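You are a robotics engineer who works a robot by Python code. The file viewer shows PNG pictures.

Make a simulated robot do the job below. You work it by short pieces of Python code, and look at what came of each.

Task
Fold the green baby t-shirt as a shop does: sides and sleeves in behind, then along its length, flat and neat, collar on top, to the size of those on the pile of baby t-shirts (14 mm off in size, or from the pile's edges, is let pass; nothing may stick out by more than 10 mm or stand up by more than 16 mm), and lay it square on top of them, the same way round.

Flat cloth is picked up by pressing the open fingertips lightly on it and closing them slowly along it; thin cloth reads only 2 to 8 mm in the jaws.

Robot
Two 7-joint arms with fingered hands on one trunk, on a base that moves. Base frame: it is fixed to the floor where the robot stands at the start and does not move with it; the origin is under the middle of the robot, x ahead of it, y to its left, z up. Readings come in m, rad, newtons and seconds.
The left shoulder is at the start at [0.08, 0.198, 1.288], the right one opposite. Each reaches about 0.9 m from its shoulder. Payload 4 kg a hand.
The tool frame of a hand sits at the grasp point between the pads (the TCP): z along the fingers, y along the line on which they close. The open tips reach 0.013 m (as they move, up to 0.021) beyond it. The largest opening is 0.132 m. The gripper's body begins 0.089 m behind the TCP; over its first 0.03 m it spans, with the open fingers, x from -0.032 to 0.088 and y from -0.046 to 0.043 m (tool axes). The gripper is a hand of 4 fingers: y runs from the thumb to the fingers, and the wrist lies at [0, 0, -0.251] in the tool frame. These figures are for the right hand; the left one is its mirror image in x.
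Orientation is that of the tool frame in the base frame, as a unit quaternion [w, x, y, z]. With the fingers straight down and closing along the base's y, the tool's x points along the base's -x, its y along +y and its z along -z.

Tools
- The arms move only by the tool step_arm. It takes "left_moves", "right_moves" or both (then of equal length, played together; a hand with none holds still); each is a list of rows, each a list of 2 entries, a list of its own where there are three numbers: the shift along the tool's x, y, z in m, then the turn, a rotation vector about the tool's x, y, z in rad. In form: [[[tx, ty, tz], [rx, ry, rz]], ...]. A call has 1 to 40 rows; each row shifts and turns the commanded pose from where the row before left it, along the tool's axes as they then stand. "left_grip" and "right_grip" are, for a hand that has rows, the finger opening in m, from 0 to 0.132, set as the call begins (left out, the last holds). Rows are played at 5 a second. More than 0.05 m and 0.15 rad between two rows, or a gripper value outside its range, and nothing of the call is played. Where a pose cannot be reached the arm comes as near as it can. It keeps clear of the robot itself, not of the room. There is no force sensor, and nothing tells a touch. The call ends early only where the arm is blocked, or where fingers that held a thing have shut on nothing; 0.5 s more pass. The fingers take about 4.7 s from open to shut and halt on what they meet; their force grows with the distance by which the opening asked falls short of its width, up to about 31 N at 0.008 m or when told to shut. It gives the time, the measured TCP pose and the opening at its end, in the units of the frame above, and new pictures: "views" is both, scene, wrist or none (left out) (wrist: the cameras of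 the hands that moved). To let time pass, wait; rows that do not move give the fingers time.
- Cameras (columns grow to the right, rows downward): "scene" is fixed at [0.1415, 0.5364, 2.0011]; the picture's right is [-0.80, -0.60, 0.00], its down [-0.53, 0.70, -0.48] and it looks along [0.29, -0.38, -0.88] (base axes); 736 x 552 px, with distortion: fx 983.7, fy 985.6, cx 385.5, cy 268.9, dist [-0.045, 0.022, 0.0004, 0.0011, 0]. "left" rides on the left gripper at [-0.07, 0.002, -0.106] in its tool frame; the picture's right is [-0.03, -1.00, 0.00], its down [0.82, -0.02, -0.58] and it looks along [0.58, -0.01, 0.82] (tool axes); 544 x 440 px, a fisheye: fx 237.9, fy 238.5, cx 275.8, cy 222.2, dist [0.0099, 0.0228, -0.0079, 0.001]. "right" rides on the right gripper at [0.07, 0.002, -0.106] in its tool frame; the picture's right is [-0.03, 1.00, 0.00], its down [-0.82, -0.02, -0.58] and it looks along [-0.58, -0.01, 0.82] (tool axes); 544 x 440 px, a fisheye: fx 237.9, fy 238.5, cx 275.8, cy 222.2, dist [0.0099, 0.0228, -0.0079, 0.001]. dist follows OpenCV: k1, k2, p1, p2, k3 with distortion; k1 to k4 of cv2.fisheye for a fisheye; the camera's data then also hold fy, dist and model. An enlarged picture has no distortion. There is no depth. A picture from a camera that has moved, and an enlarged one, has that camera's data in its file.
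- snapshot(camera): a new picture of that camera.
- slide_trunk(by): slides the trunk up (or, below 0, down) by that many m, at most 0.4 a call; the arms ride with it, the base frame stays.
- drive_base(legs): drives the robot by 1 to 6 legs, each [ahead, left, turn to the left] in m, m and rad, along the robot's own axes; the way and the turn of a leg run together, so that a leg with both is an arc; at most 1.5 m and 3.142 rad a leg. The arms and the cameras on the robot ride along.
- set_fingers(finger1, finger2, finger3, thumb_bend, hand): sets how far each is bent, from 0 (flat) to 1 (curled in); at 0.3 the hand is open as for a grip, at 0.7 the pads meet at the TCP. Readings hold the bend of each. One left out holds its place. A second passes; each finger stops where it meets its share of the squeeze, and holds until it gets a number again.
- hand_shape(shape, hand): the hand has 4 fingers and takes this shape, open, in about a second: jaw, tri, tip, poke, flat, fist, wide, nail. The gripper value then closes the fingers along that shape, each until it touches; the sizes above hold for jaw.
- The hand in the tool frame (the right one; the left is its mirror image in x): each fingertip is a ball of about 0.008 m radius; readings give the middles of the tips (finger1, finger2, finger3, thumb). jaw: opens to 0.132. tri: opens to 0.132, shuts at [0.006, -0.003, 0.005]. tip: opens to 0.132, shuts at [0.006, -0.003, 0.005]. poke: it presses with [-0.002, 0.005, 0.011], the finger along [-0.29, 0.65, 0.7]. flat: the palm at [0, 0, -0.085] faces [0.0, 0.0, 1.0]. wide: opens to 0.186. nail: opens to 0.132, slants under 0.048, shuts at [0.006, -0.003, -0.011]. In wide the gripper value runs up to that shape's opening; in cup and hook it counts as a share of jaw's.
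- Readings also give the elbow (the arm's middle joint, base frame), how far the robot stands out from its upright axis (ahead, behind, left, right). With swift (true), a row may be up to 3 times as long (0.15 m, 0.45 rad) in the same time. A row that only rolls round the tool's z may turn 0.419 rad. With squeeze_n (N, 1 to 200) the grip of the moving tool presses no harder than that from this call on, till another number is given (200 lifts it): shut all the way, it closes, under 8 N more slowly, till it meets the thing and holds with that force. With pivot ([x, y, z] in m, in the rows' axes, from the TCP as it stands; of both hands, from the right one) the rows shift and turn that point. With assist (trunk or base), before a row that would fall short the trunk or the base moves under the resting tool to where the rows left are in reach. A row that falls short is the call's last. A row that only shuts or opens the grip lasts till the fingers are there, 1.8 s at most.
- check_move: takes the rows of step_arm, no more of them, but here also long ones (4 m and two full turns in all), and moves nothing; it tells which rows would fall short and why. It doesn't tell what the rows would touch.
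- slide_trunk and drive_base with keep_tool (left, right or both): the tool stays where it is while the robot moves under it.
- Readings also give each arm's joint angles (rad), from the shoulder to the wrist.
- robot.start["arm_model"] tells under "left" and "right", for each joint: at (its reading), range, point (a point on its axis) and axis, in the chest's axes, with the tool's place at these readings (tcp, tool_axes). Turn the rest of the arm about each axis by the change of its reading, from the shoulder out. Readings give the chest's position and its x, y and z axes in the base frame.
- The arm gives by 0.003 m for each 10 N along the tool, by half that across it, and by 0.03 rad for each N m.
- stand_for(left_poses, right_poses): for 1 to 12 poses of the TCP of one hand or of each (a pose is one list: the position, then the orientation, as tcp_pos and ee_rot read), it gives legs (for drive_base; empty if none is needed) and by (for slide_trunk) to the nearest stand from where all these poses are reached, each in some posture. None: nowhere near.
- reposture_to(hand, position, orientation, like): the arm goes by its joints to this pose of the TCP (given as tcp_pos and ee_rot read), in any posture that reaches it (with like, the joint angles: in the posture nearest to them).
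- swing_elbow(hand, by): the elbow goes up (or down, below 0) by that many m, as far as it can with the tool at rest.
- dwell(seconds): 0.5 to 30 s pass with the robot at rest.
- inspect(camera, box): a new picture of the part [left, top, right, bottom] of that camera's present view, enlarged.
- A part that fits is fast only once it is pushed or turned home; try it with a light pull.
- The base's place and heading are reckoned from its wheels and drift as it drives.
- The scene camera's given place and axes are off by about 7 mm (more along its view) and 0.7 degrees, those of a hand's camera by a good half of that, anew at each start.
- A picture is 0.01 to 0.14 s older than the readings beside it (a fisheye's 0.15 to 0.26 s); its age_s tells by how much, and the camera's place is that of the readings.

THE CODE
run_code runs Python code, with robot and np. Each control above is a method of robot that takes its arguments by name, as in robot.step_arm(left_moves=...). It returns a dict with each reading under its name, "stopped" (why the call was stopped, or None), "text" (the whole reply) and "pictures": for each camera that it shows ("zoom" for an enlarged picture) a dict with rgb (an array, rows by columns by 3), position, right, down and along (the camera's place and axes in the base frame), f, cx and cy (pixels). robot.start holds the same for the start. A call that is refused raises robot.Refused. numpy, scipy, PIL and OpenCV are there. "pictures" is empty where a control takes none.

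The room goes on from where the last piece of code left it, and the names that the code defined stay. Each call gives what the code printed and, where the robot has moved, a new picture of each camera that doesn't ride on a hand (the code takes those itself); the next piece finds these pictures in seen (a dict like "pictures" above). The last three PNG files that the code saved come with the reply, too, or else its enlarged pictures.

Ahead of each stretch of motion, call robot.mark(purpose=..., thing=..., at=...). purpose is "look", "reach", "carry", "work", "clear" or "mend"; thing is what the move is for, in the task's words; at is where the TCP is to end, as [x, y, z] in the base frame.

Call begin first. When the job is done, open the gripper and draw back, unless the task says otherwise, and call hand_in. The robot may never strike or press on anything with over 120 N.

Request:
begin()

```text
The code runs in /workdir/runs/start0.
time: 0.0
left_tcp_pos: [0.3672, 0.5004, 0.9865]
left_ee_rot: [0.0, 0.0, 1.0, 0.0]
left_finger_gap: 0.1319
left_shape: jaw
left_bend: [0.3, 0.3, 0.3, 0.3]
left_fingertips: [[-0.0177, 0.0741, 0.0046], [0.018, 0.0744, 0.0046], [0.018, -0.0736, 0.0047], [-0.0181, -0.0732, 0.0047]]
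left_joint angles: [0.813, -0.274, 1.667, 0.653, 1.237, -2.798, 1.993]
left_elbow: [0.167, 0.289, 1.132]
right_tcp_pos: [0.6296, 0.0048, 1.0168]
right_ee_rot: [0.0, 0.0, 1.0, 0.0]
right_finger_gap: 0.1319
right_shape: jaw
right_bend: [0.3, 0.3, 0.3, 0.3]
right_fingertips: [[0.0178, 0.0742, 0.0056], [-0.0182, 0.0744, 0.0043], [-0.0181, -0.0741, 0.004], [0.0184, -0.0741, 0.0045]]
right_joint angles: [-0.353, 0.754, 0.862, 0.274, 2.22, 2.416, 1.002]
right_elbow: [0.344, -0.101, 1.2091]
trunk travel left (down, up): [-0.697, 0.143]
robot x, y, heading: [0.0023, 0.0027, 0.002]
stands out: [0.69, 0.28, 0.58, 0.28]
chest position: [0.0033, 0.0018, 1.2874]
chest axes: [[1.0, 0.0, -0.0025], [0.0, 1.0, -0.0014], [0.0025, 0.0014, 1.0]]
at 0 s; pictures: scene
```

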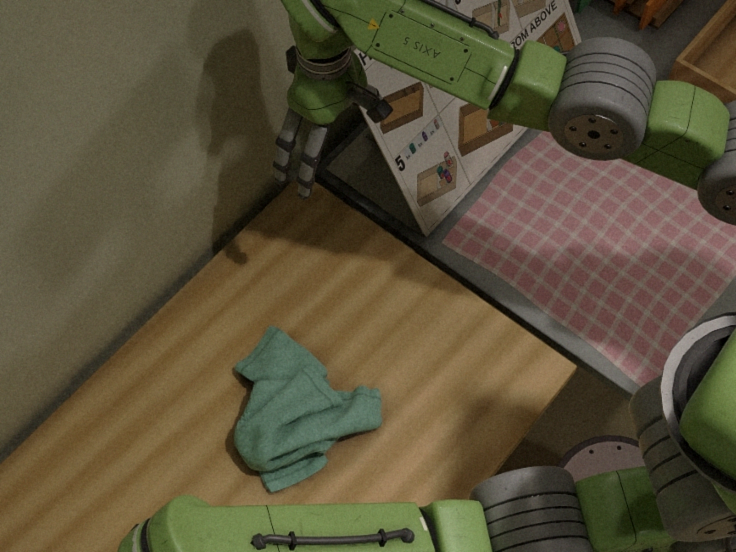

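```python
import numpy as np, cv2
from PIL import Image
print(robot.start.keys())
print(robot.start['arm_model'])
for c in ['left','right','scene']:
    r=robot.snapshot(camera=c)
    p=r['pictures'][c]
    print(c,{k:v for k,v in p.items() if k!='rgb'})
    Image.fromarray(p['rgb']).resize((p['rgb'].shape[1]*2,p['rgb'].shape[0]*2),Image.LANCZOS).save(f'{c}.png')
print(r['text'])
```

```text
dict_keys(['stopped', 'text', 'time', 'left_tcp_pos', 'left_ee_rot', 'left_finger_gap', 'left_shape', 'left_bend', 'left_fingertips', 'left_joint angles', 'left_elbow', 'right_tcp_pos', 'right_ee_rot', 'right_finger_gap', 'right_shape', 'right_bend', 'right_fingertips', 'right_joint angles', 'right_elbow', 'trunk travel left (down, up)', 'robot x, y, heading', 'stands out', 'chest position', 'chest axes', 'pictures', 'arm_model'])
{'left': {'at': [0.8142, -0.27314, 1.66696, 0.6531, 1.23726, -2.79829, 1.99352], 'range': [[-1.8675, 1.8675], [-1.15192, 2.16421], [-0.45379, 1.65806], [0.03491, 2.56563], [-2.86234, 2.86234], [-2.86234, 2.86234], [-3.00197, 3.00197]], 'point': [[0.0765, 0.1956, 0.1007], [0.0767, 0.1958, 0.0006], [0.046, 0.163, -0.1612], [0.1638, 0.2879, -0.1549], [0.2347, 0.3629, -0.1419], [0.3611, 0.4969, -0.0463], [0.3614, 0.4971, -0.1163]], 'axis': [[-0.0025, -0.0014, 1.0], [0.7272, -0.6865, 0.0009], [0.7272, -0.6865, 0.0009], [0.7272, -0.6865, 0.0009], [-0.609, -0.6457, -0.4607], [-0.3577, -0.7912, 0.496], [-0.0045, -0.0032, 1.0]], 'slides': [False, False, False, False, False, False, False], 'tcp': [0.3622, 0.4977, -0.2976], 'tool_axes': [[-1.0, 0.0003, -0.0045], [0.0003, 1.0, 0.0032], [0.0045, 0.0032, -1.0]]}, 'right': {'at': [-0.35186, 0.75381, 0.86167, 0.27332, 2.22093, 2.41554, 1.00182], 'range': [[-1.8675, 1.8675], [-1.15192, 2.16421], [-0.45379, 1.65806], [0.03491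, 2.56563], [-2.86234, 2.86234], [-2.86234, 2.86234], [-3.00197, 3.00197]], 'point': [[0.0765, -0.1994, 0.1001], [0.0767, -0.1993, 0.0001], [0.1849, -0.1595, -0.122], [0.3408, -0.1023, -0.0781], [0.4384, -0.0665, -0.0814], [0.6233, 0.0014, -0.016], [0.6236, 0.0016, -0.086]], 'axis': [[0.0025, 0.0014, -1.0], [0.3446, -0.9387, -0.0004], [0.3446, -0.9387, -0.0004], [0.3446, -0.9387, -0.0004], [0.8908, 0.3269, 0.3155], [0.469, 0.7307, -0.4961], [0.0046, 0.0027, -1.0]], 'slides': [False, False, False, False, False, False, False], 'tcp': [0.6244, 0.002, -0.2673], 'tool_axes': [[-1.0, 0.0002, -0.0046], [0.0002, 1.0, 0.0027], [0.0046, 0.0027, -1.0]]}}
left {'position': array([0.438 , 0.5019, 1.0925]), 'right': array([ 2.670e-02, -9.997e-01, -2.000e-04]), 'down': array([-0.8158, -0.0219,  0.5779]), 'along': array([-0.5776, -0.0153, -0.8162]), 'f': 237.9, 'cx': 275.8, 'cy': 222.2, 'fy': 238.5, 'dist': array([ 0.0099,  0.0228, -0.0079,  0.001 ]), 'model': 'fisheye', 'age_s': 0.233}
right {'position': array([0.5604, 0.0063, 1.1232]), 'right': array([ 2.400e-02,  9.997e-01, -1.000e-04]), 'down': array([ 0.8164, -0.0195,  0.5773]), 'along': array([ 0.5771, -0.0138, -0.8165]), 'f': 237.9, 'cx': 275.8, 'cy': 222.2, 'fy': 238.5, 'dist': array([ 0.0099,  0.0228, -0.0079,  0.001 ]), 'model': 'fisheye', 'age_s': 0.205}
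scene {'position': array([0.1415, 0.5364, 2.0011]), 'right': array([-0.7987, -0.6018,  0.    ]), 'down': array([-0.5286,  0.7016, -0.4779]), 'along': array([ 0.2876, -0.3817, -0.8784]), 'f': 983.7, 'cx': 385.5, 'cy': 268.9, 'fy': 985.6, 'dist': array([-0.045 ,  0.022 ,  0.0004,  0.0011,  0.    ]), 'model': 'radial', 'age_s': 0.111}
taken
at 0 s; pictures: left.png, right.png, scene.png
```

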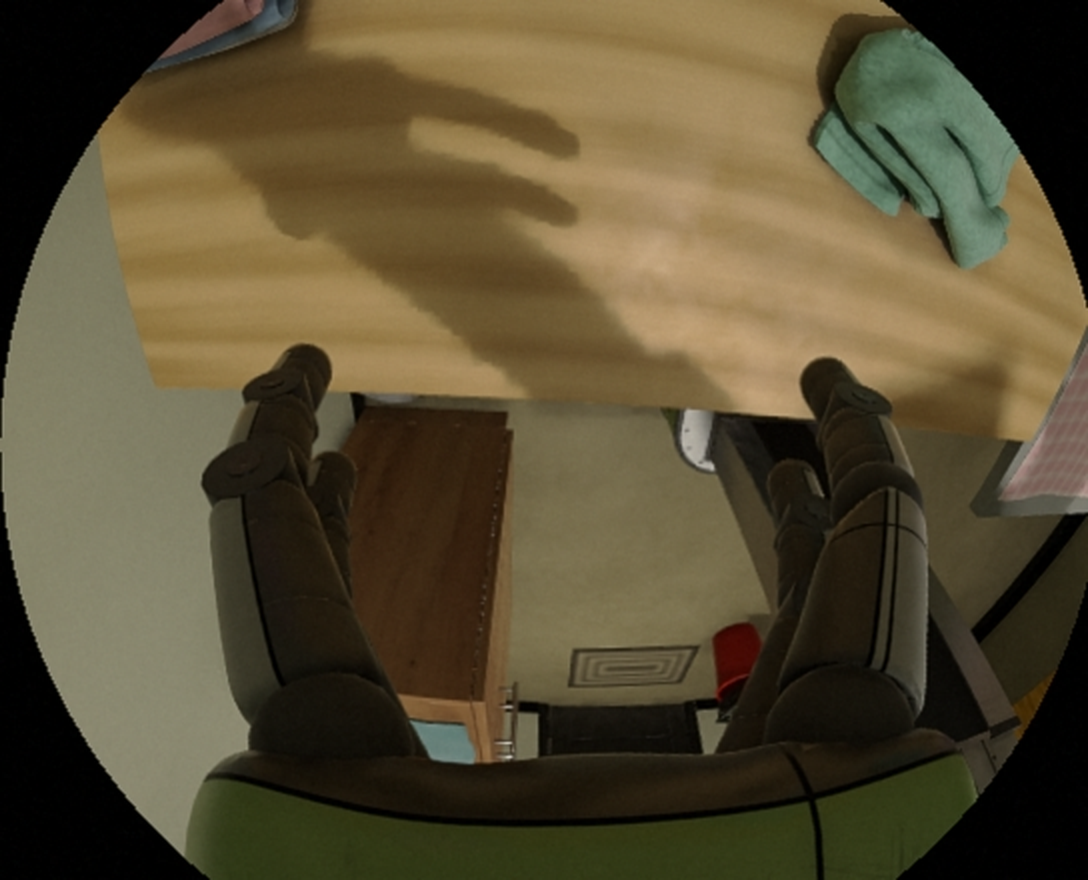

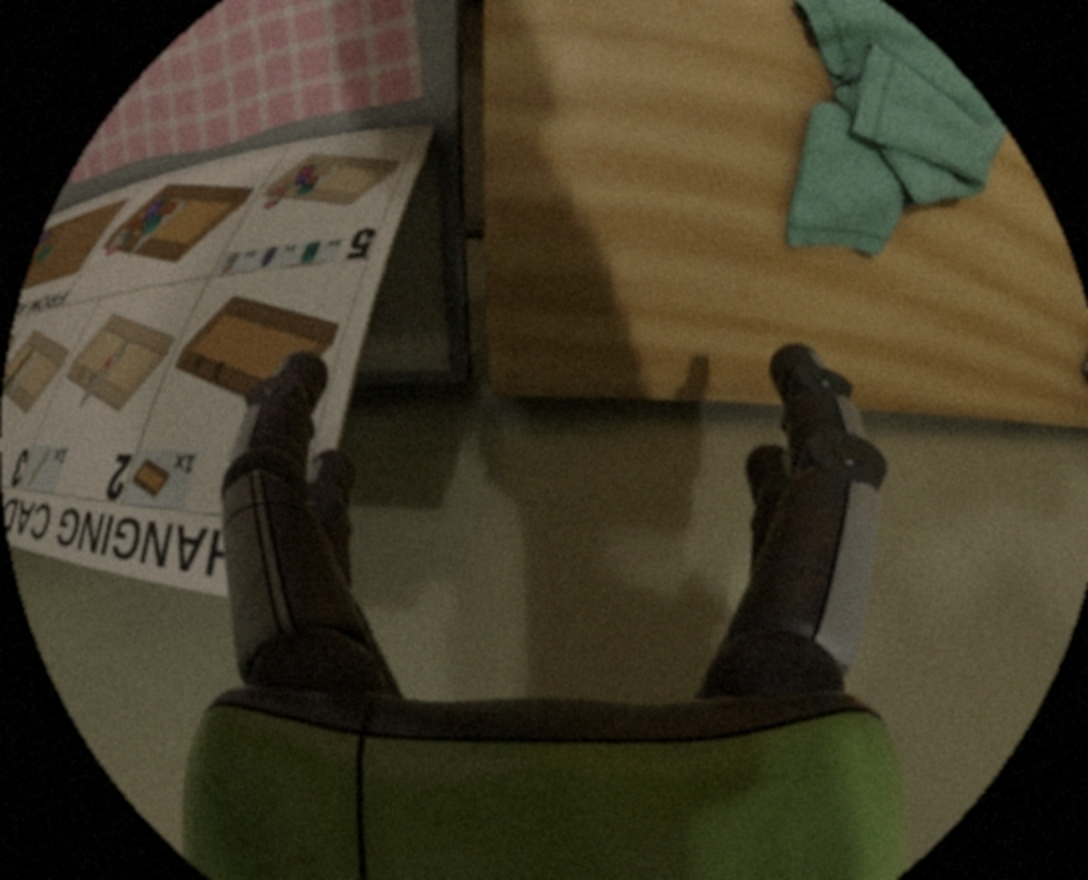

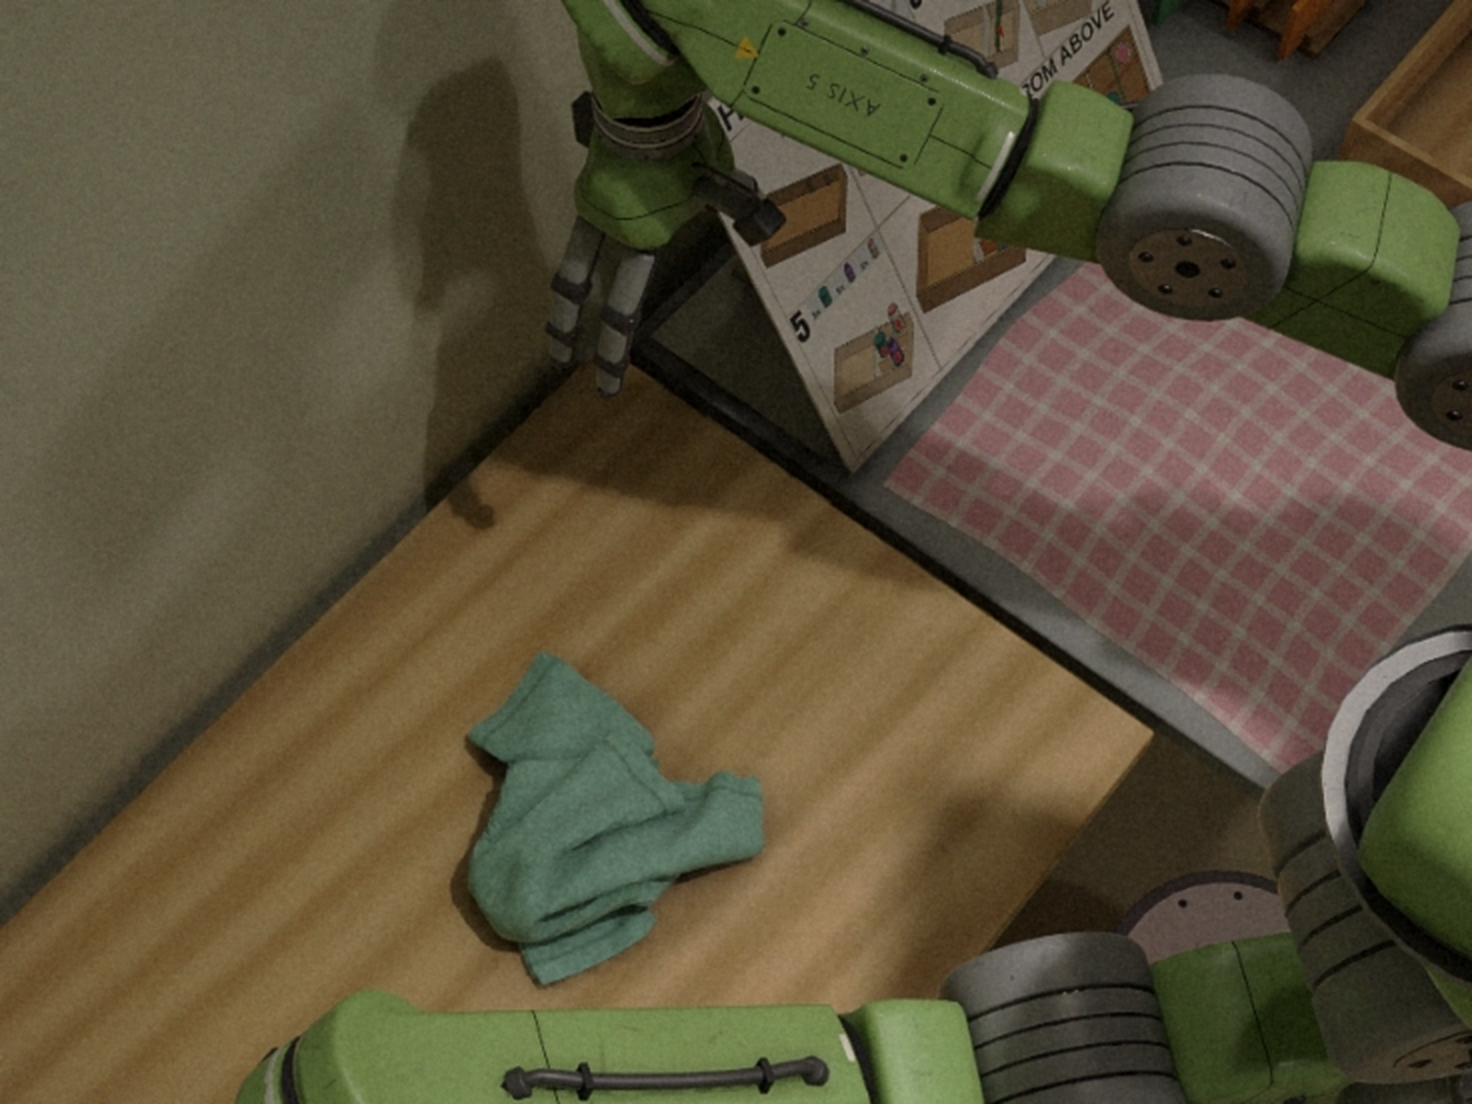

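```python
import pickle
from scipy.spatial.transform import Rotation as Rot
def cam(p): return {k:v for k,v in p.items()}
def K(p): return np.array([[p['f'],0,p['cx']],[0,p.get('fy',p['f']),p['cy']],[0,0,1.]])
def Rm(p): return np.array([p['right'],p['down'],p['along']]).T
def ray(p,uv):
    uv=np.array(uv,float).reshape(-1,1,2)
    m=p.get('model')
    if m=='fisheye':
        x=(uv[:,0,0]-p['cx'])/p['f']; y=(uv[:,0,1]-p['cy'])/p['fy']
        rd=np.hypot(x,y); th=rd.copy(); k=p['dist']
        for _ in range(20):
            f=th*(1+k[0]*th**2+k[1]*th**4+k[2]*th**6+k[3]*th**8)-rd
            df=1+3*k[0]*th**2+5*k[1]*th**4+7*k[2]*th**6+9*k[3]*th**8
            th-=f/df
        s=np.sin(th)/np.maximum(rd,1e-9)
        d=np.c_[x*s,y*s,np.cos(th)]
    else:
        dist=np.array(p['dist'],float) if m else np.zeros(5)
        n=cv2.undistortPoints(uv,K(p),dist).reshape(-1,2)
        d=np.c_[n,np.ones(len(n))]
    d=d@Rm(p).T
    return d/np.linalg.norm(d,axis=1,keepdims=True)
def onz(p,uv,z):
    d=ray(p,uv); t=(z-p['position'][2])/d[:,2]
    return p['position']+d*t[:,None]
def proj(p,X):
    X=np.array(X,float).reshape(-1,3)
    c=(X-p['position'])@Rm(p)
    m=p.get('model')
    if m=='fisheye':
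        r=np.hypot(c[:,0],c[:,1]); th=np.arctan2(r,c[:,2]); k=p['dist']
        rd=th*(1+k[0]*th**2+k[1]*th**4+k[2]*th**6+k[3]*th**8)
        s=rd/np.maximum(r,1e-9)
        return np.c_[p['cx']+p['f']*c[:,0]*s,p['cy']+p['fy']*c[:,1]*s]
    x=c[:,0]/c[:,2]; y=c[:,1]/c[:,2]
    if m:
        k1,k2,p1,p2,k3=p['dist']; r2=x*x+y*y; g=1+k1*r2+k2*r2**2+k3*r2**3
        x,y=x*g+2*p1*x*y+p2*(r2+2*x*x), y*g+p1*(r2+2*y*y)+2*p2*x*y
    return np.c_[p['cx']+p['f']*x,p['cy']+p.get('fy',p['f'])*y]
def tri(obs):
    A=np.zeros((3,3));b=np.zeros(3);L=[]
    for p,uv in obs:
        d=ray(p,uv)[0]; M=np.eye(3)-np.outer(d,d); A+=M; b+=M@p['position']; L.append((M,p['position']))
    X=np.linalg.solve(A,b)
    return X,[float(np.linalg.norm(M@(X-o))) for M,o in L]
P0={c:robot.snapshot(camera=c)['pictures'][c] for c in ['left','right','scene']}
z=robot.inspect(camera='scene',box=[210,310,410,510])['pictures']['zoom']; print(z['rgb'].shape,{k:v for k,v in z.items() if k!='rgb'})
Z0=z
Image.fromarray(z['rgb']).save('a.png')
z=robot.inspect(camera='left',box=[390,0,530,140])['pictures']['zoom']; ZL=z
Image.fromarray(z['rgb']).save('b.png')
z=robot.inspect(camera='right',box=[380,0,520,140])['pictures']['zoom']; ZR=z
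Image.fromarray(z['rgb']).save('c.png')
```

```text
(550, 736, 3) {'position': array([0.1415, 0.5364, 2.0011]), 'right': array([-0.7987, -0.6018,  0.    ]), 'down': array([-0.5286,  0.7016, -0.4779]), 'along': array([ 0.2876, -0.3817, -0.8784]), 'f': 2698.6, 'cx': 576.1, 'cy': -112.6, 'age_s': 0.111}
at 0 s; pictures: a.png, b.png, c.png
```

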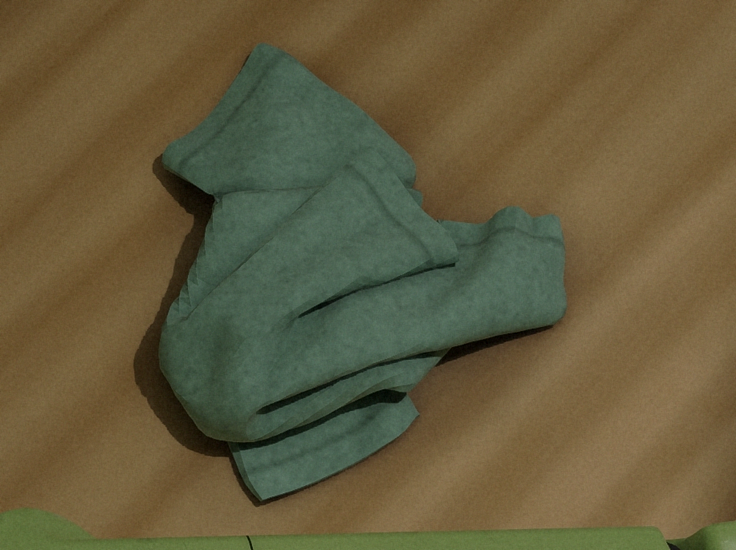

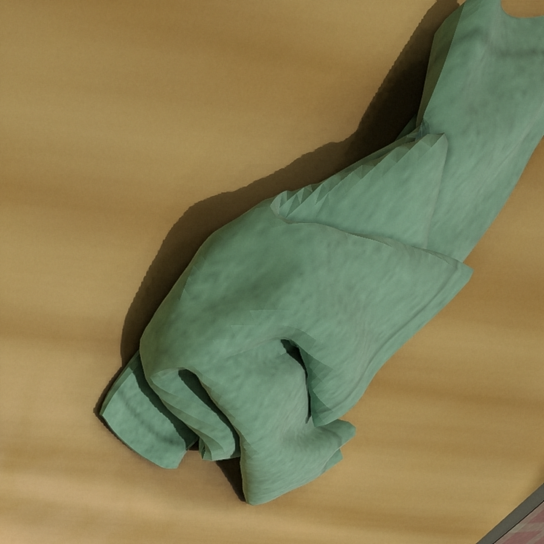

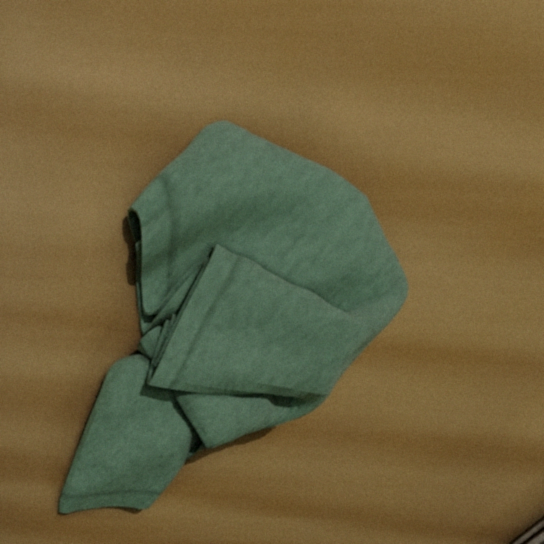

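```python
for z in (ZL,ZR): print({k:v for k,v in z.items() if k!='rgb'},z['rgb'].shape)
print(tri([(Z0,(262,44)),(ZR,(58,512))]))
print(tri([(Z0,(163,158)),(ZR,(148,510))]))
print(tri([(Z0,(260,502)),(ZL,(98,412))]))
print(tri([(Z0,(420,415)),(ZL,(175,468))]))
print(tri([(Z0,(456,263)),(ZR,(217,244))]))
print(tri([(Z0,(358,155)),(ZR,(149,384)),(ZL,(472,270))]))
def ortho(p,z,xr,yr,res=0.001):
    # picture: up=+x, left=+y
    xs=np.arange(xr[1],xr[0],-res); ys=np.arange(yr[1],yr[0],-res)
    X,Y=np.meshgrid(xs,ys,indexing='ij')
    P=np.c_[X.ravel(),Y.ravel(),np.full(X.size,z)]
    uv=proj(p,P).astype(np.float32)
    if p.get('model')!='fisheye':
        bad=((P-p['position'])@p['along'])<0.02; uv[bad]=-10
    return cv2.remap(p['rgb'],uv[:,0].reshape(X.shape),uv[:,1].reshape(X.shape),cv2.INTER_CUBIC)
def grid(im,xr,yr,res,step=0.05,col=(255,255,0),alpha=0.35):
    im=np.ascontiguousarray(im); o=im.copy()
    xs=np.arange(np.ceil(xr[0]/step-1e-6)*step,xr[1]+1e-9,step); ys=np.arange(np.ceil(yr[0]/step-1e-6)*step,yr[1]+1e-9,step)
    for x in xs:
        r=int(round((xr[1]-x)/res)); cv2.line(o,(0,r),(im.shape[1],r),col,1)
    for y in ys:
        c=int(round((yr[1]-y)/res)); cv2.line(o,(c,0),(c,im.shape[0]),col,1)
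    im=cv2.addWeighted(o,alpha,im,1-alpha,0)
    for x in xs:
        r=int(round((xr[1]-x)/res)); cv2.putText(im,f'{x:.2f}',(2,r-2),0,0.42,(255,255,255),1,cv2.LINE_AA)
    for y in ys:
        c=int(round((yr[1]-y)/res)); cv2.putText(im,f'{y:.2f}',(c+2,12),0,0.42,(255,255,255),1,cv2.LINE_AA)
    return im
def save(im,n): Image.fromarray(np.clip(im,0,255).astype(np.uint8)).save(n)
z=robot.inspect(camera='left',box=[20,0,220,100])['pictures']['zoom']; ZP=z; print({k:v for k,v in z.items() if k!='rgb'})
save(z['rgb'],'a.png')
```

```text
{'position': array([0.438 , 0.5019, 1.0925]), 'right': array([ 2.670e-02, -9.997e-01, -2.000e-04]), 'down': array([-0.8158, -0.0219,  0.5779]), 'along': array([-0.5776, -0.0153, -0.8162]), 'f': 309.8, 'cx': -120.5, 'cy': 664.2, 'age_s': 0.233} (544, 544, 3)
{'position': array([0.5604, 0.0063, 1.1232]), 'right': array([ 2.400e-02,  9.997e-01, -1.000e-04]), 'down': array([ 0.8164, -0.0195,  0.5773]), 'along': array([ 0.5771, -0.0138, -0.8165]), 'f': 308.9, 'cx': -118.5, 'cy': 662.2, 'age_s': 0.205} (544, 544, 3)
(array([0.61388724, 0.17556756, 0.79168604]), [0.005190366667572495, 0.00519036666757251])
(array([0.61059705, 0.25348173, 0.80226423]), [0.006900030845681173, 0.006900030845681196])
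(array([0.45755573, 0.35321847, 0.81668374]), [0.0033938716020114976, 0.0033938716020115132])
(array([0.42656124, 0.27840129, 0.8130276 ]), [0.0035377221185149106, 0.003537722118514946])
(array([0.45927981, 0.21572346, 0.81435813]), [0.004948709501314475, 0.004948709501314336])
(array([0.52403457, 0.19701012, 0.8345925 ]), [0.008177015496683203, 0.006990063057134862, 0.00732719891269712])
{'position': array([0.438 , 0.5019, 1.0925]), 'right': array([ 2.670e-02, -9.997e-01, -2.000e-04]), 'down': array([-0.8158, -0.0219,  0.5779]), 'along': array([-0.5776, -0.0153, -0.8162]), 'f': 288.8, 'cx': 619.2, 'cy': 619.2, 'age_s': 0.233}
at 0 s; pictures: a.png
```

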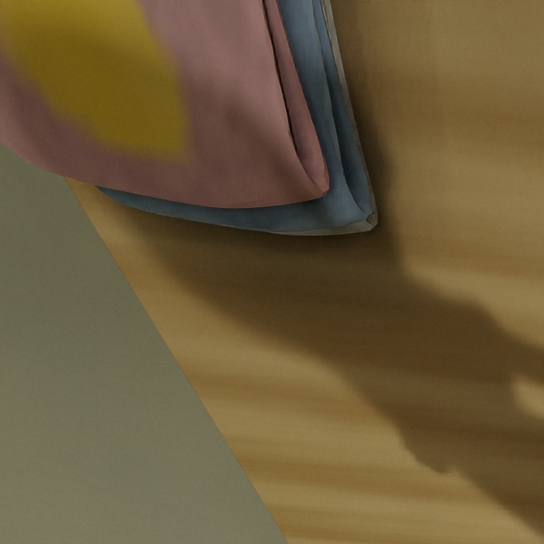

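```python
xr=(0.1,0.85);yr=(-0.15,1.05);res=0.0015
ims=[grid(ortho(P0[c],0.80,xr,yr,res),xr,yr,res,0.1) for c in ['scene','left','right']]
save(np.vstack(ims),'a.png')
print(onz(P0['scene'],[(576.5,366.5),(318,181),(0,463)],0.80))
print(onz(P0['left'],[(78,193),(510,220),(49,68)],0.80))
print(onz(P0['right'],[(246,197),(543,213)],0.80))
print(onz(ZP,[(377,228),(327,190),(100,187)],0.80))
for box in ([0,0,200,200],[60,0,260,40],[100,0,180,30]):
    z=robot.inspect(camera='left',box=box)['pictures']['zoom']; print(box,z['f'],z['cx'],z['cy'],z['rgb'].shape)
z=robot.inspect(camera='right',box=[490,130,544,240])['pictures']['zoom']; print(z['f'],z['cx'],z['cy'],z['rgb'].shape); ZP2=z
save(z['rgb'],'b.png')
```

```text
[[ 0.24515758 -0.02034222  0.8       ]
 [ 0.7014809  -0.04276166  0.8       ]
 [ 0.75672814  0.53104324  0.8       ]]
[[ 0.28429087  0.84509577  0.8       ]
 [ 0.25051889 -0.01249685  0.8       ]
 [ 0.49902552  0.83716921  0.8       ]]
[[ 0.73968393 -0.04451401  0.8       ]
 [ 0.77575528  0.72316008  0.8       ]]
[[0.53039962 0.65790772 0.8       ]
 [0.54414577 0.68155824 0.8       ]
 [0.54159901 0.8177259  0.8       ]]
[0, 0, 200, 200] 265.7 569.5 569.5 (544, 544, 3)
[60, 0, 260, 40] 263.7 565.4 565.4 (544, 544, 3)
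[100, 0, 180, 30] 340.3 729.5 729.5 (544, 544, 3)
239.4 30.5 513.2 (544, 544, 3)
at 0 s; pictures: a.png, b.png
```

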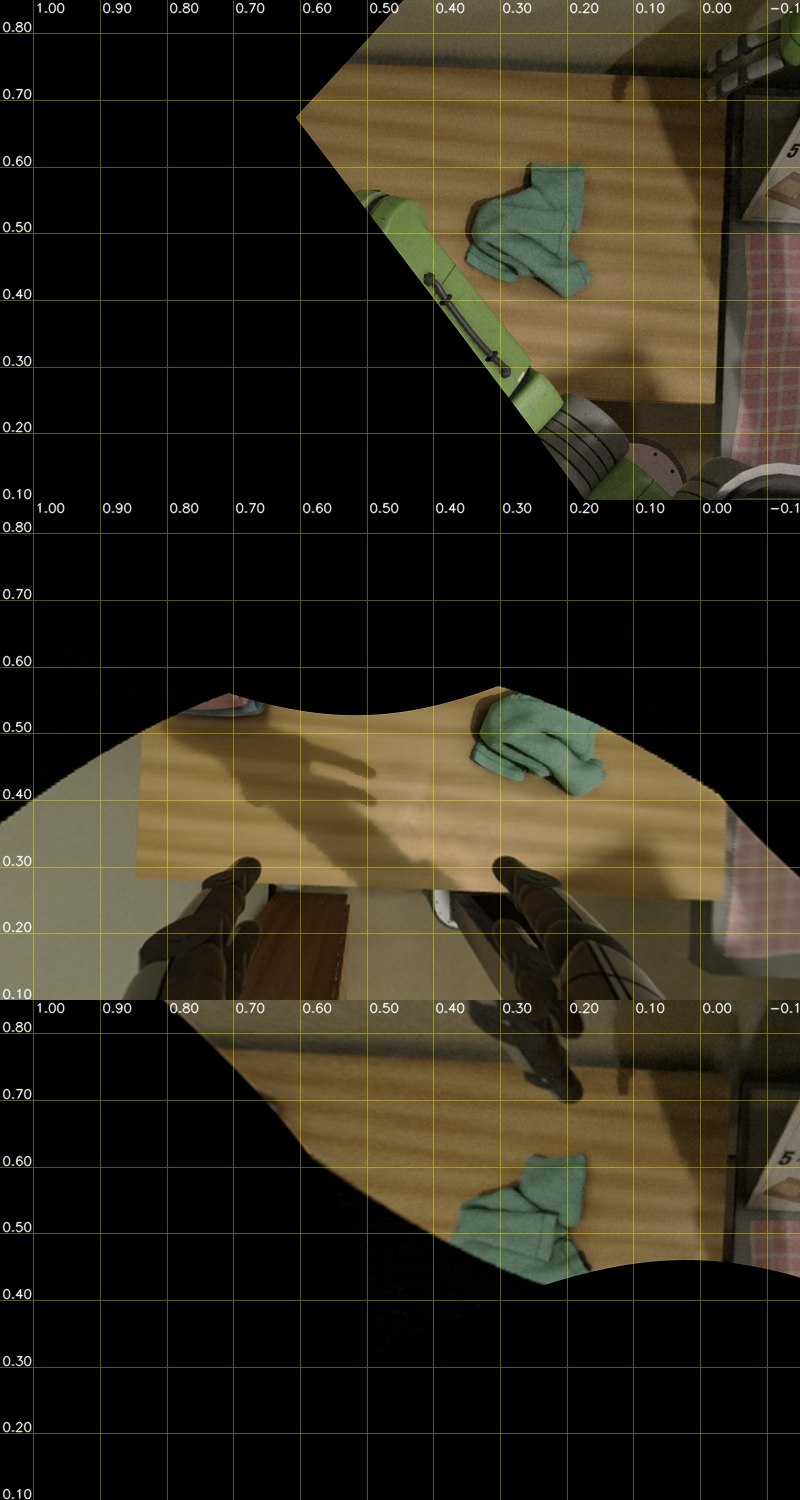

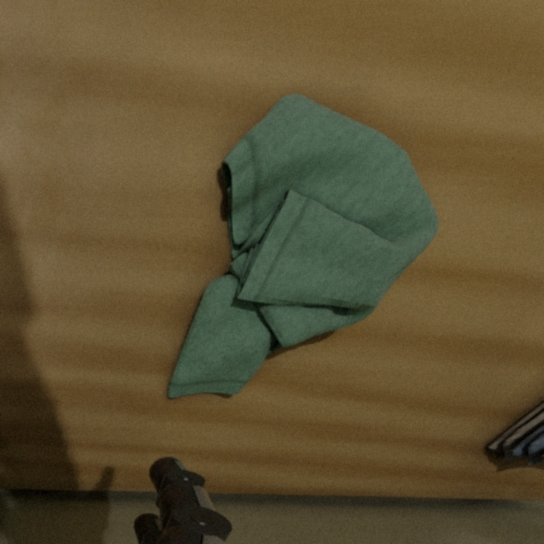

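```python
z=robot.inspect(camera='left',box=[150,170,400,400])['pictures']['zoom']; ZF=z; print(z['f'],z['cx'],z['cy'])
save(cv2.resize((255*(z['rgb']/255.)**0.7),None,fx=2,fy=2,interpolation=cv2.INTER_CUBIC),'a.png')
z=robot.inspect(camera='scene',box=[440,330,736,552])['pictures']['zoom']; ZS=z
save((255*(z['rgb']/255.)**0.6),'b.png')
xr=(-1.5,0.6);yr=(-0.6,1.2);res=0.003
save(grid((255*(ortho(P0['left'],0.0,xr,yr,res)/255.)**0.7).astype(np.uint8),xr,yr,res,0.2),'c.png')
q=[0,0,1,0]
for name,L,Rr in [('shirt',[[0.45,0.40,0.81]+q,[0.65,0.4,0.81]+q],[[0.45,0.1,0.81]+q,[0.65,0.1,0.81]+q]),('pile',[[0.53,0.79,0.85]+q,[0.68,0.79,0.85]+q],[[0.53,0.68,0.85]+q,[0.68,0.68,0.85]+q])]:
    print(name,robot.stand_for(left_poses=L,right_poses=Rr)['text'])
```

```text
378.4 274.1 124.9
shirt legs: [[0.15, 0.15, 0.0]]
by: 0.0
pile legs: [[0.225, 0.3, 0.0], [0.0, 0.0, 0.524]]
by: -0.1
at 0 s; pictures: scene, a.png, b.png, c.png
```

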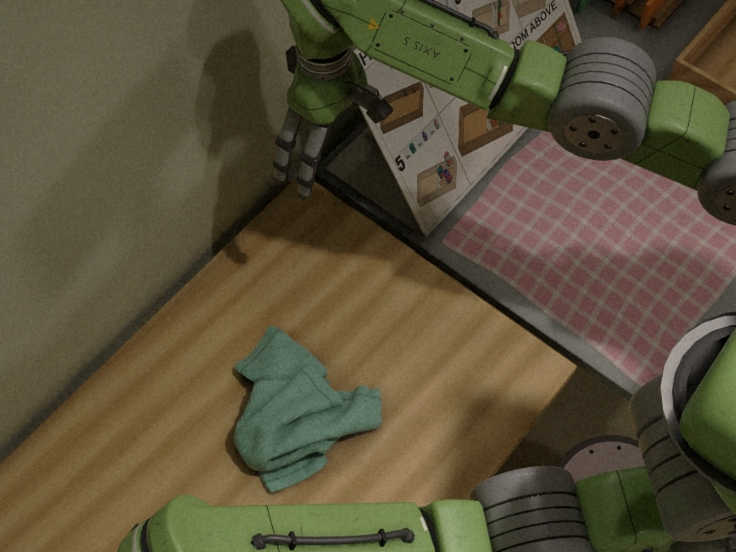

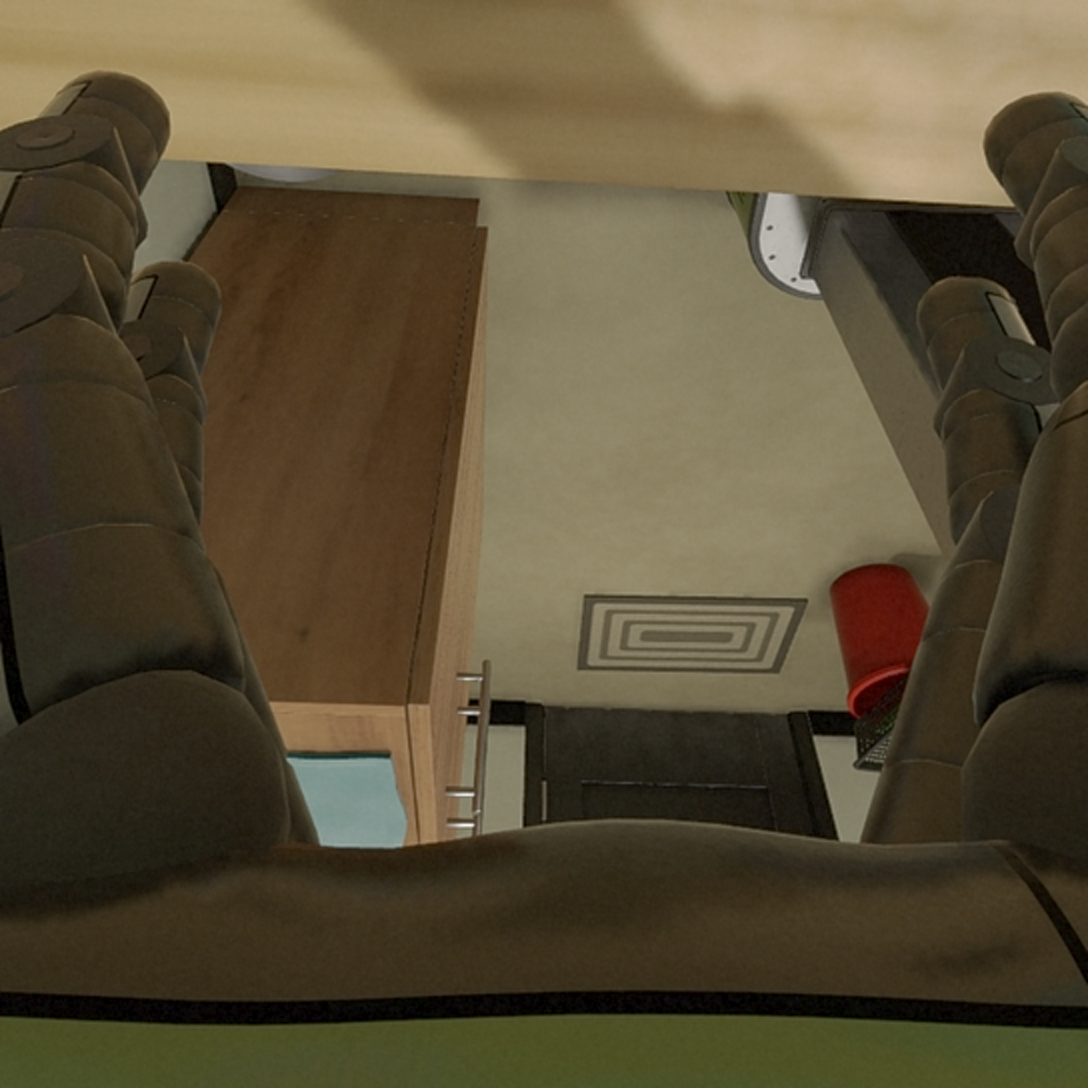

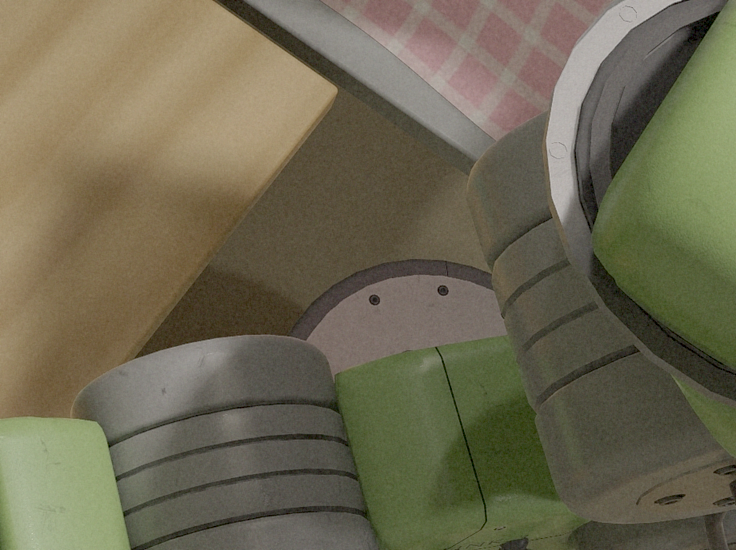

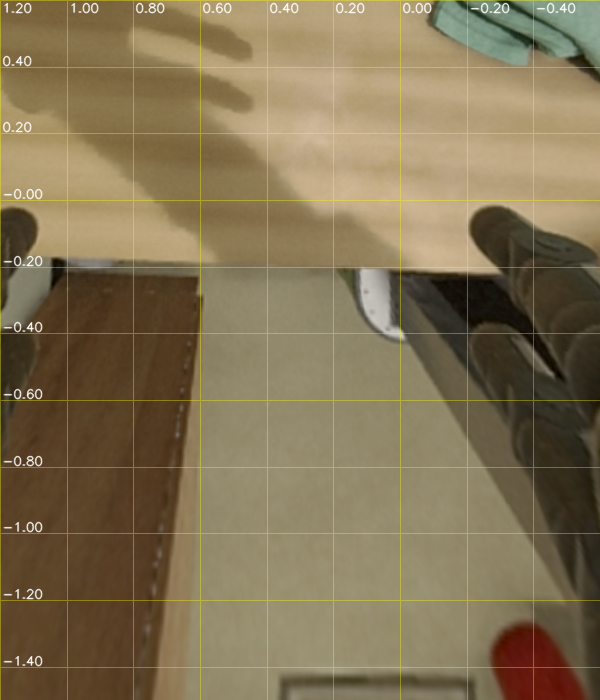

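```python
from scipy.optimize import least_squares
AM=robot.start['arm_model']
def fk(side,q,pts=False):
    m=AM[side]; R=np.eye(3); t=np.zeros(3); P=[]
    for i in range(7):
        a=np.array(m['axis'][i]); a=a/np.linalg.norm(a); p=np.array(m['point'][i])
        P.append(R@p+t)
        Ri=Rot.from_rotvec(a*(q[i]-m['at'][i])).as_matrix()
        t=R@(p-Ri@p)+t; R=R@Ri
    T=R@np.array(m['tcp'])+t; A=R@np.array(m['tool_axes']).T
    return (T,A,np.array(P)) if pts else (T,A)
def ik(side,pos,Rt,q0,base=(0,0,0),cz=1.2874,w=0.003):
    Rb=Rot.from_euler('z',base[2]).as_matrix()
    p=Rb.T@(np.array(pos)-np.array([base[0],base[1],cz])); Rr=Rb.T@Rt
    rg=np.array(AM[side]['range']); lo=rg[:,0]+0.02; hi=rg[:,1]-0.02
    q0=np.clip(q0,lo+1e-3,hi-1e-3)
    def f(q):
        T,A=fk(side,q)
        return np.r_[T-p,0.2*Rot.from_matrix(A@Rr.T).as_rotvec(),w*(q-q0)]
    s=least_squares(f,q0,bounds=(lo,hi),max_nfev=60)
    e=f(s.x)
    return s.x,np.linalg.norm(e[:3]),np.linalg.norm(e[3:6])/0.2
R0=np.diag([-1.,1,-1])
def RY(yaw_deg,tilt=None):
    R=Rot.from_euler('z',yaw_deg,degrees=True).as_matrix()@R0
    if tilt is not None: R=Rot.from_rotvec(np.radians(tilt)).as_matrix()@R
    return R
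qL=np.array(robot.start['left_joint angles']);qR=np.array(robot.start['right_joint angles'])
np.set_printoptions(precision=3,suppress=True,linewidth=160)
for cz in (1.287,1.19,1.12):
  for side,q0,sy in (('left',qL,0.198),('right',qR,-0.198)):
    out=[]
    for d in (0.2,0.25,0.3,0.4,0.5,0.55,0.6,0.63,0.66):
        q,e,a=ik(side,[0.078+d,sy,0.81],RY(0 if side=='right' else -90),q0,cz=cz)
        out.append((d,round(e,3),round(a,2)))
    print(cz,side,out)
for yaw in (0,-45,-90,-135,-180,-225,45,90):
    print('L',yaw,ik('left',[0.5,0.12,0.81],RY(yaw),qL+np.r_[0,0,0,0,0,0,np.radians(yaw)],cz=1.2))
for yaw in (0,45,90,135,180,-45,-90,-135):
    print('R',yaw,ik('right',[0.5,-0.12,0.81],RY(yaw),qR-np.r_[0,0,0,0,0,0,np.radians(yaw)],cz=1.2))
print(onz(ZS,[(400,260),(295,330)],0.2),onz(ZS,[(400,260),(295,330)],0.35))
```

```text
1.287 left [(0.2, np.float64(0.0), np.float64(0.0)), (0.25, np.float64(0.0), np.float64(0.0)), (0.3, np.float64(0.0), np.float64(0.0)), (0.4, np.float64(0.0), np.float64(0.0)), (0.5, np.float64(0.0), np.float64(0.0)), (0.55, np.float64(0.0), np.float64(0.0)), (0.6, np.float64(0.001), np.float64(0.0)), (0.63, np.float64(0.01), np.float64(0.06)), (0.66, np.float64(0.023), np.float64(0.13))]
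1.287 right [(0.2, np.float64(0.0), np.float64(0.0)), (0.25, np.float64(0.0), np.float64(0.0)), (0.3, np.float64(0.0), np.float64(0.0)), (0.4, np.float64(0.0), np.float64(0.0)), (0.5, np.float64(0.0), np.float64(0.0)), (0.55, np.float64(0.0), np.float64(0.0)), (0.6, np.float64(0.0), np.float64(0.0)), (0.63, np.float64(0.01), np.float64(0.06)), (0.66, np.float64(0.023), np.float64(0.13))]
1.19 left [(0.2, np.float64(0.0), np.float64(0.0)), (0.25, np.float64(0.0), np.float64(0.0)), (0.3, np.float64(0.0), np.float64(0.0)), (0.4, np.float64(0.0), np.float64(0.0)), (0.5, np.float64(0.0), np.float64(0.0)), (0.55, np.float64(0.0), np.float64(0.0)), (0.6, np.float64(0.0), np.float64(0.0)), (0.63, np.float64(0.001), np.float64(0.0)), (0.66, np.float64(0.011), np.float64(0.07))]
1.19 right [(0.2, np.float64(0.0), np.float64(0.0)), (0.25, np.float64(0.0), np.float64(0.0)), (0.3, np.float64(0.0), np.float64(0.0)), (0.4, np.float64(0.0), np.float64(0.0)), (0.5, np.float64(0.0), np.float64(0.0)), (0.55, np.float64(0.0), np.float64(0.0)), (0.6, np.float64(0.0), np.float64(0.0)), (0.63, np.float64(0.0), np.float64(0.0)), (0.66, np.float64(0.011), np.float64(0.07))]
1.12 left [(0.2, np.float64(0.023), np.float64(0.14)), (0.25, np.float64(0.013), np.float64(0.07)), (0.3, np.float64(0.011), np.float64(0.08)), (0.4, np.float64(0.0), np.float64(0.0)), (0.5, np.float64(0.0), np.float64(0.0)), (0.55, np.float64(0.0), np.float64(0.0)), (0.6, np.float64(0.0), np.float64(0.0)), (0.63, np.float64(0.0), np.float64(0.0)), (0.66, np.float64(0.007), np.float64(0.04))]
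1.12 right [(0.2, np.float64(0.023), np.float64(0.15)), (0.25, np.float64(0.013), np.float64(0.07)), (0.3, np.float64(0.011), np.float64(0.08)), (0.4, np.float64(0.0), np.float64(0.0)), (0.5, np.float64(0.0), np.float64(0.0)), (0.55, np.float64(0.0), np.float64(0.0)), (0.6, np.float64(0.0), np.float64(0.0)), (0.63, np.float64(0.0), np.float64(0.0)), (0.66, np.float64(0.007), np.float64(0.04))]
L 0 (array([-0.177, -0.257,  1.452,  0.659,  0.882, -2.358,  2.629]), np.float64(3.689894938335705e-05), np.float64(0.0002964564646024305))
L -45 (array([-0.177, -0.258,  1.452,  0.659,  0.882, -2.358,  1.844]), np.float64(3.689878349112694e-05), np.float64(0.00029648505326439233))
L -90 (array([-0.177, -0.258,  1.452,  0.659,  0.883, -2.358,  1.058]), np.float64(3.689735862513103e-05), np.float64(0.00029650141983778705))
L -135 (array([-0.177, -0.258,  1.452,  0.659,  0.883, -2.358,  0.273]), np.float64(3.689577042845112e-05), np.float64(0.0002964942781939454))
L -180 (array([-0.177, -0.258,  1.452,  0.659,  0.883, -2.358, -0.512]), np.float64(3.689511767402409e-05), np.float64(0.00029646699032575706))
L -225 (array([-0.177, -0.258,  1.452,  0.659,  0.883, -2.358, -1.298]), np.float64(3.689616873392561e-05), np.float64(0.00029643357533681207))
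L 45 (array([-0.099, -0.319,  1.638,  0.392,  0.759, -2.029,  2.982]), np.float64(0.02614926620483982), np.float64(0.18826432747793845))
L 90 (array([ 0.133, -0.828,  1.638,  0.821,  0.84 , -1.528,  2.982]), np.float64(0.061639462262949064), np.float64(0.6722096188186956))
R 0 (array([-0.185, -0.21 ,  1.308,  0.815,  2.176,  2.475,  0.79 ]), np.float64(7.597700377728532e-05), np.float64(0.0003545501423828311))
R 45 (array([-0.185, -0.21 ,  1.308,  0.815,  2.175,  2.475,  0.005]), np.float64(7.600553604087011e-05), np.float64(0.0003545431957600364))
R 90 (array([-0.185, -0.21 ,  1.308,  0.815,  2.175,  2.475, -0.781]), np.float64(7.603121685023284e-05), np.float64(0.0003545201715374243))
R 135 (array([-0.185, -0.21 ,  1.309,  0.815,  2.175,  2.475, -1.566]), np.float64(7.603898497880064e-05), np.float64(0.00035449490635973695))
R 180 (array([-0.185, -0.21 ,  1.308,  0.815,  2.175,  2.475, -2.352]), np.float64(7.602439675514584e-05), np.float64(0.00035448509221157234))
R -45 (array([-0.185, -0.209,  1.308,  0.815,  2.176,  2.475,  1.576]), np.float64(7.596228978506827e-05), np.float64(0.00035453674380172905))
R -90 (array([-0.185, -0.209,  1.308,  0.815,  2.176,  2.475,  2.361]), np.float64(7.597005290343031e-05), np.float64(0.000354511061514915))
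R -135 (array([-0.185, -0.117,  1.072,  1.047,  2.012,  2.677,  2.982]), np.float64(6.043223347180642e-05), np.float64(0.0004812113347514227))
[[ 0.183 -0.206  0.2  ]
 [ 0.218 -0.11   0.2  ]] [[ 0.179 -0.144  0.35 ]
 [ 0.212 -0.056  0.35 ]]
at 0 s; pictures: none, as the robot has not moved
```

```python
robot.mark(purpose='reach',thing='green baby t-shirt',at=[0.63,0.275,1.017])
r=robot.drive_base(legs=[[0,0.27,0]])
print(r['text']); S=r
print({k:v for k,v in r['pictures']['scene'].items() if k!='rgb'})
P1={c:robot.snapshot(camera=c)['pictures'][c] for c in ['left','right','scene']}
def up(im,f=2): return cv2.resize(im,None,fx=f,fy=f,interpolation=cv2.INTER_CUBIC)
save(up(P1['left']['rgb']),'a.png'); save(up(P1['right']['rgb']),'b.png')
```

```text
time: 2.7
left_tcp_pos: [0.3619, 0.7695, 0.9856]
left_ee_rot: [-0.001, -0.003, 1.0, -0.001]
left_finger_gap: 0.1319
left_shape: jaw
left_bend: [0.3, 0.3, 0.3, 0.3]
left_fingertips: [[-0.0177, 0.0741, 0.0046], [0.018, 0.0744, 0.0046], [0.018, -0.0736, 0.0047], [-0.0181, -0.0732, 0.0047]]
left_joint angles: [0.815, -0.271, 1.667, 0.649, 1.237, -2.798, 1.993]
left_elbow: [0.163, 0.556, 1.132]
right_tcp_pos: [0.6267, 0.2756, 1.017]
right_ee_rot: [-0.001, -0.003, 1.0, -0.001]
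right_finger_gap: 0.1319
right_shape: jaw
right_bend: [0.3, 0.3, 0.3, 0.3]
right_fingertips: [[0.0178, 0.0742, 0.0056], [-0.0182, 0.0744, 0.0043], [-0.0181, -0.0741, 0.004], [0.0184, -0.0741, 0.0045]]
right_joint angles: [-0.353, 0.756, 0.86, 0.271, 2.218, 2.417, 1.002]
right_elbow: [0.342, 0.167, 1.209]
trunk travel left (down, up): [-0.697, 0.143]
robot x, y, heading: [-0.002, 0.2607, 0.009]
stands out: [0.69, 0.28, 0.58, 0.28]
chest position: [0.0006, 0.2691, 1.2874]
chest axes: [[1.0, 0.0052, -0.0026], [-0.0052, 1.0, -0.0025], [0.0026, 0.0026, 1.0]]
{'position': array([0.141, 0.536, 2.001]), 'right': array([-0.799, -0.602,  0.   ]), 'down': array([-0.529,  0.702, -0.478]), 'along': array([ 0.288, -0.382, -0.878]), 'f': 983.7, 'cx': 385.5, 'cy': 268.9, 'fy': 985.6, 'dist': array([-0.045,  0.022,  0.   ,  0.001,  0.   ]), 'model': 'radial', 'age_s': 0.12}
at 3 s; pictures: scene, a.png, b.png
```

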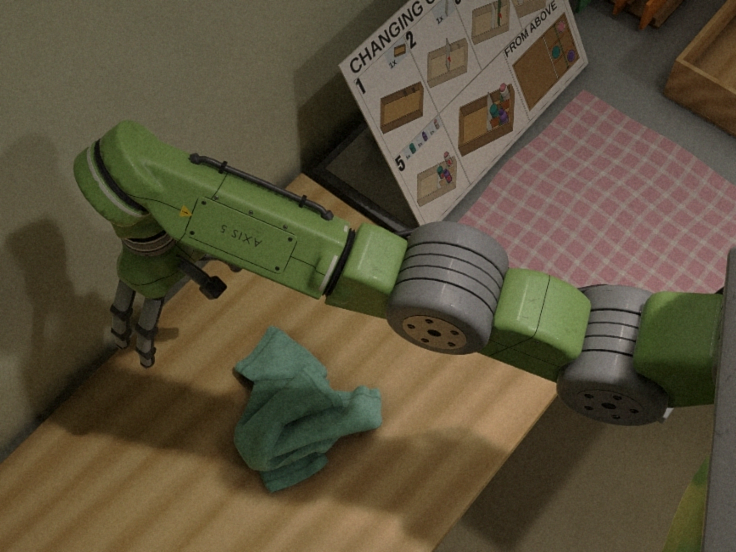

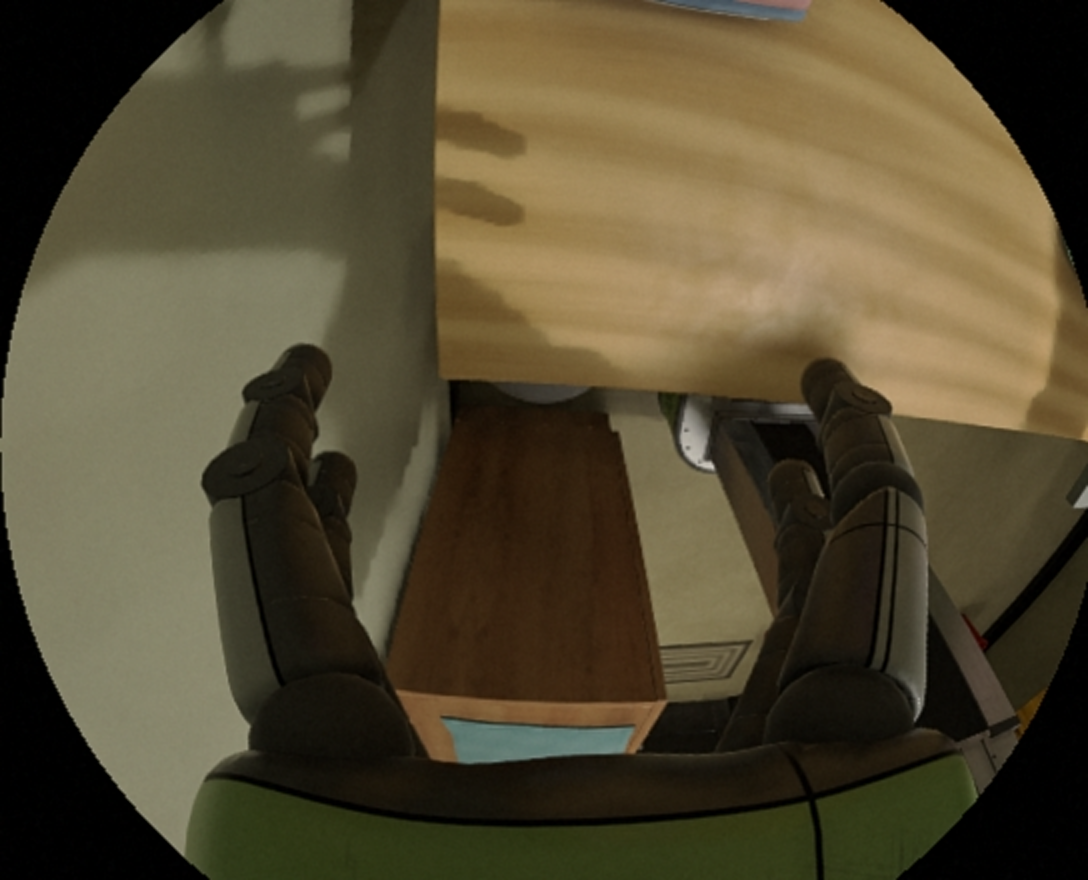

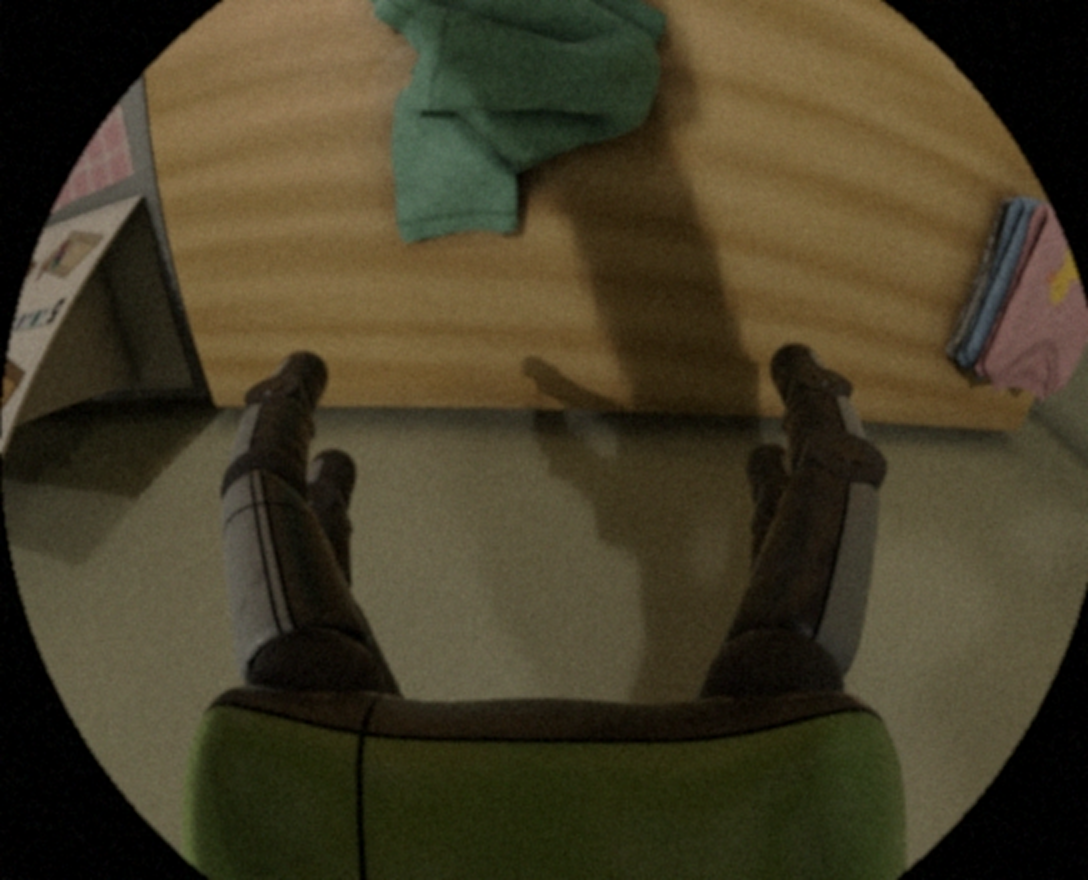

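```python
def zoom(c,box):
    return robot.inspect(camera=c,box=[int(round(b)) for b in box])['pictures']['zoom']
ZP3=zoom('right',[460,90,544,210]); print(ZP3['f'],ZP3['cx'],ZP3['cy']); save(up(ZP3['rgb']),'a.png')
ZR1=zoom('right',[180,0,340,130]); print(ZR1['f'],ZR1['cx'],ZR1['cy']); save(up(ZR1['rgb']),'b.png')
ZP4=zoom('left',[290,0,440,30]); print(ZP4['f'],ZP4['cx'],ZP4['cy']); save(up(ZP4['rgb']),'c.png')
```

```text
261.4 -16.8 560.5
548.0 331.2 766.7
262.9 -20.0 563.6
at 3 s; pictures: a.png, b.png, c.png
```

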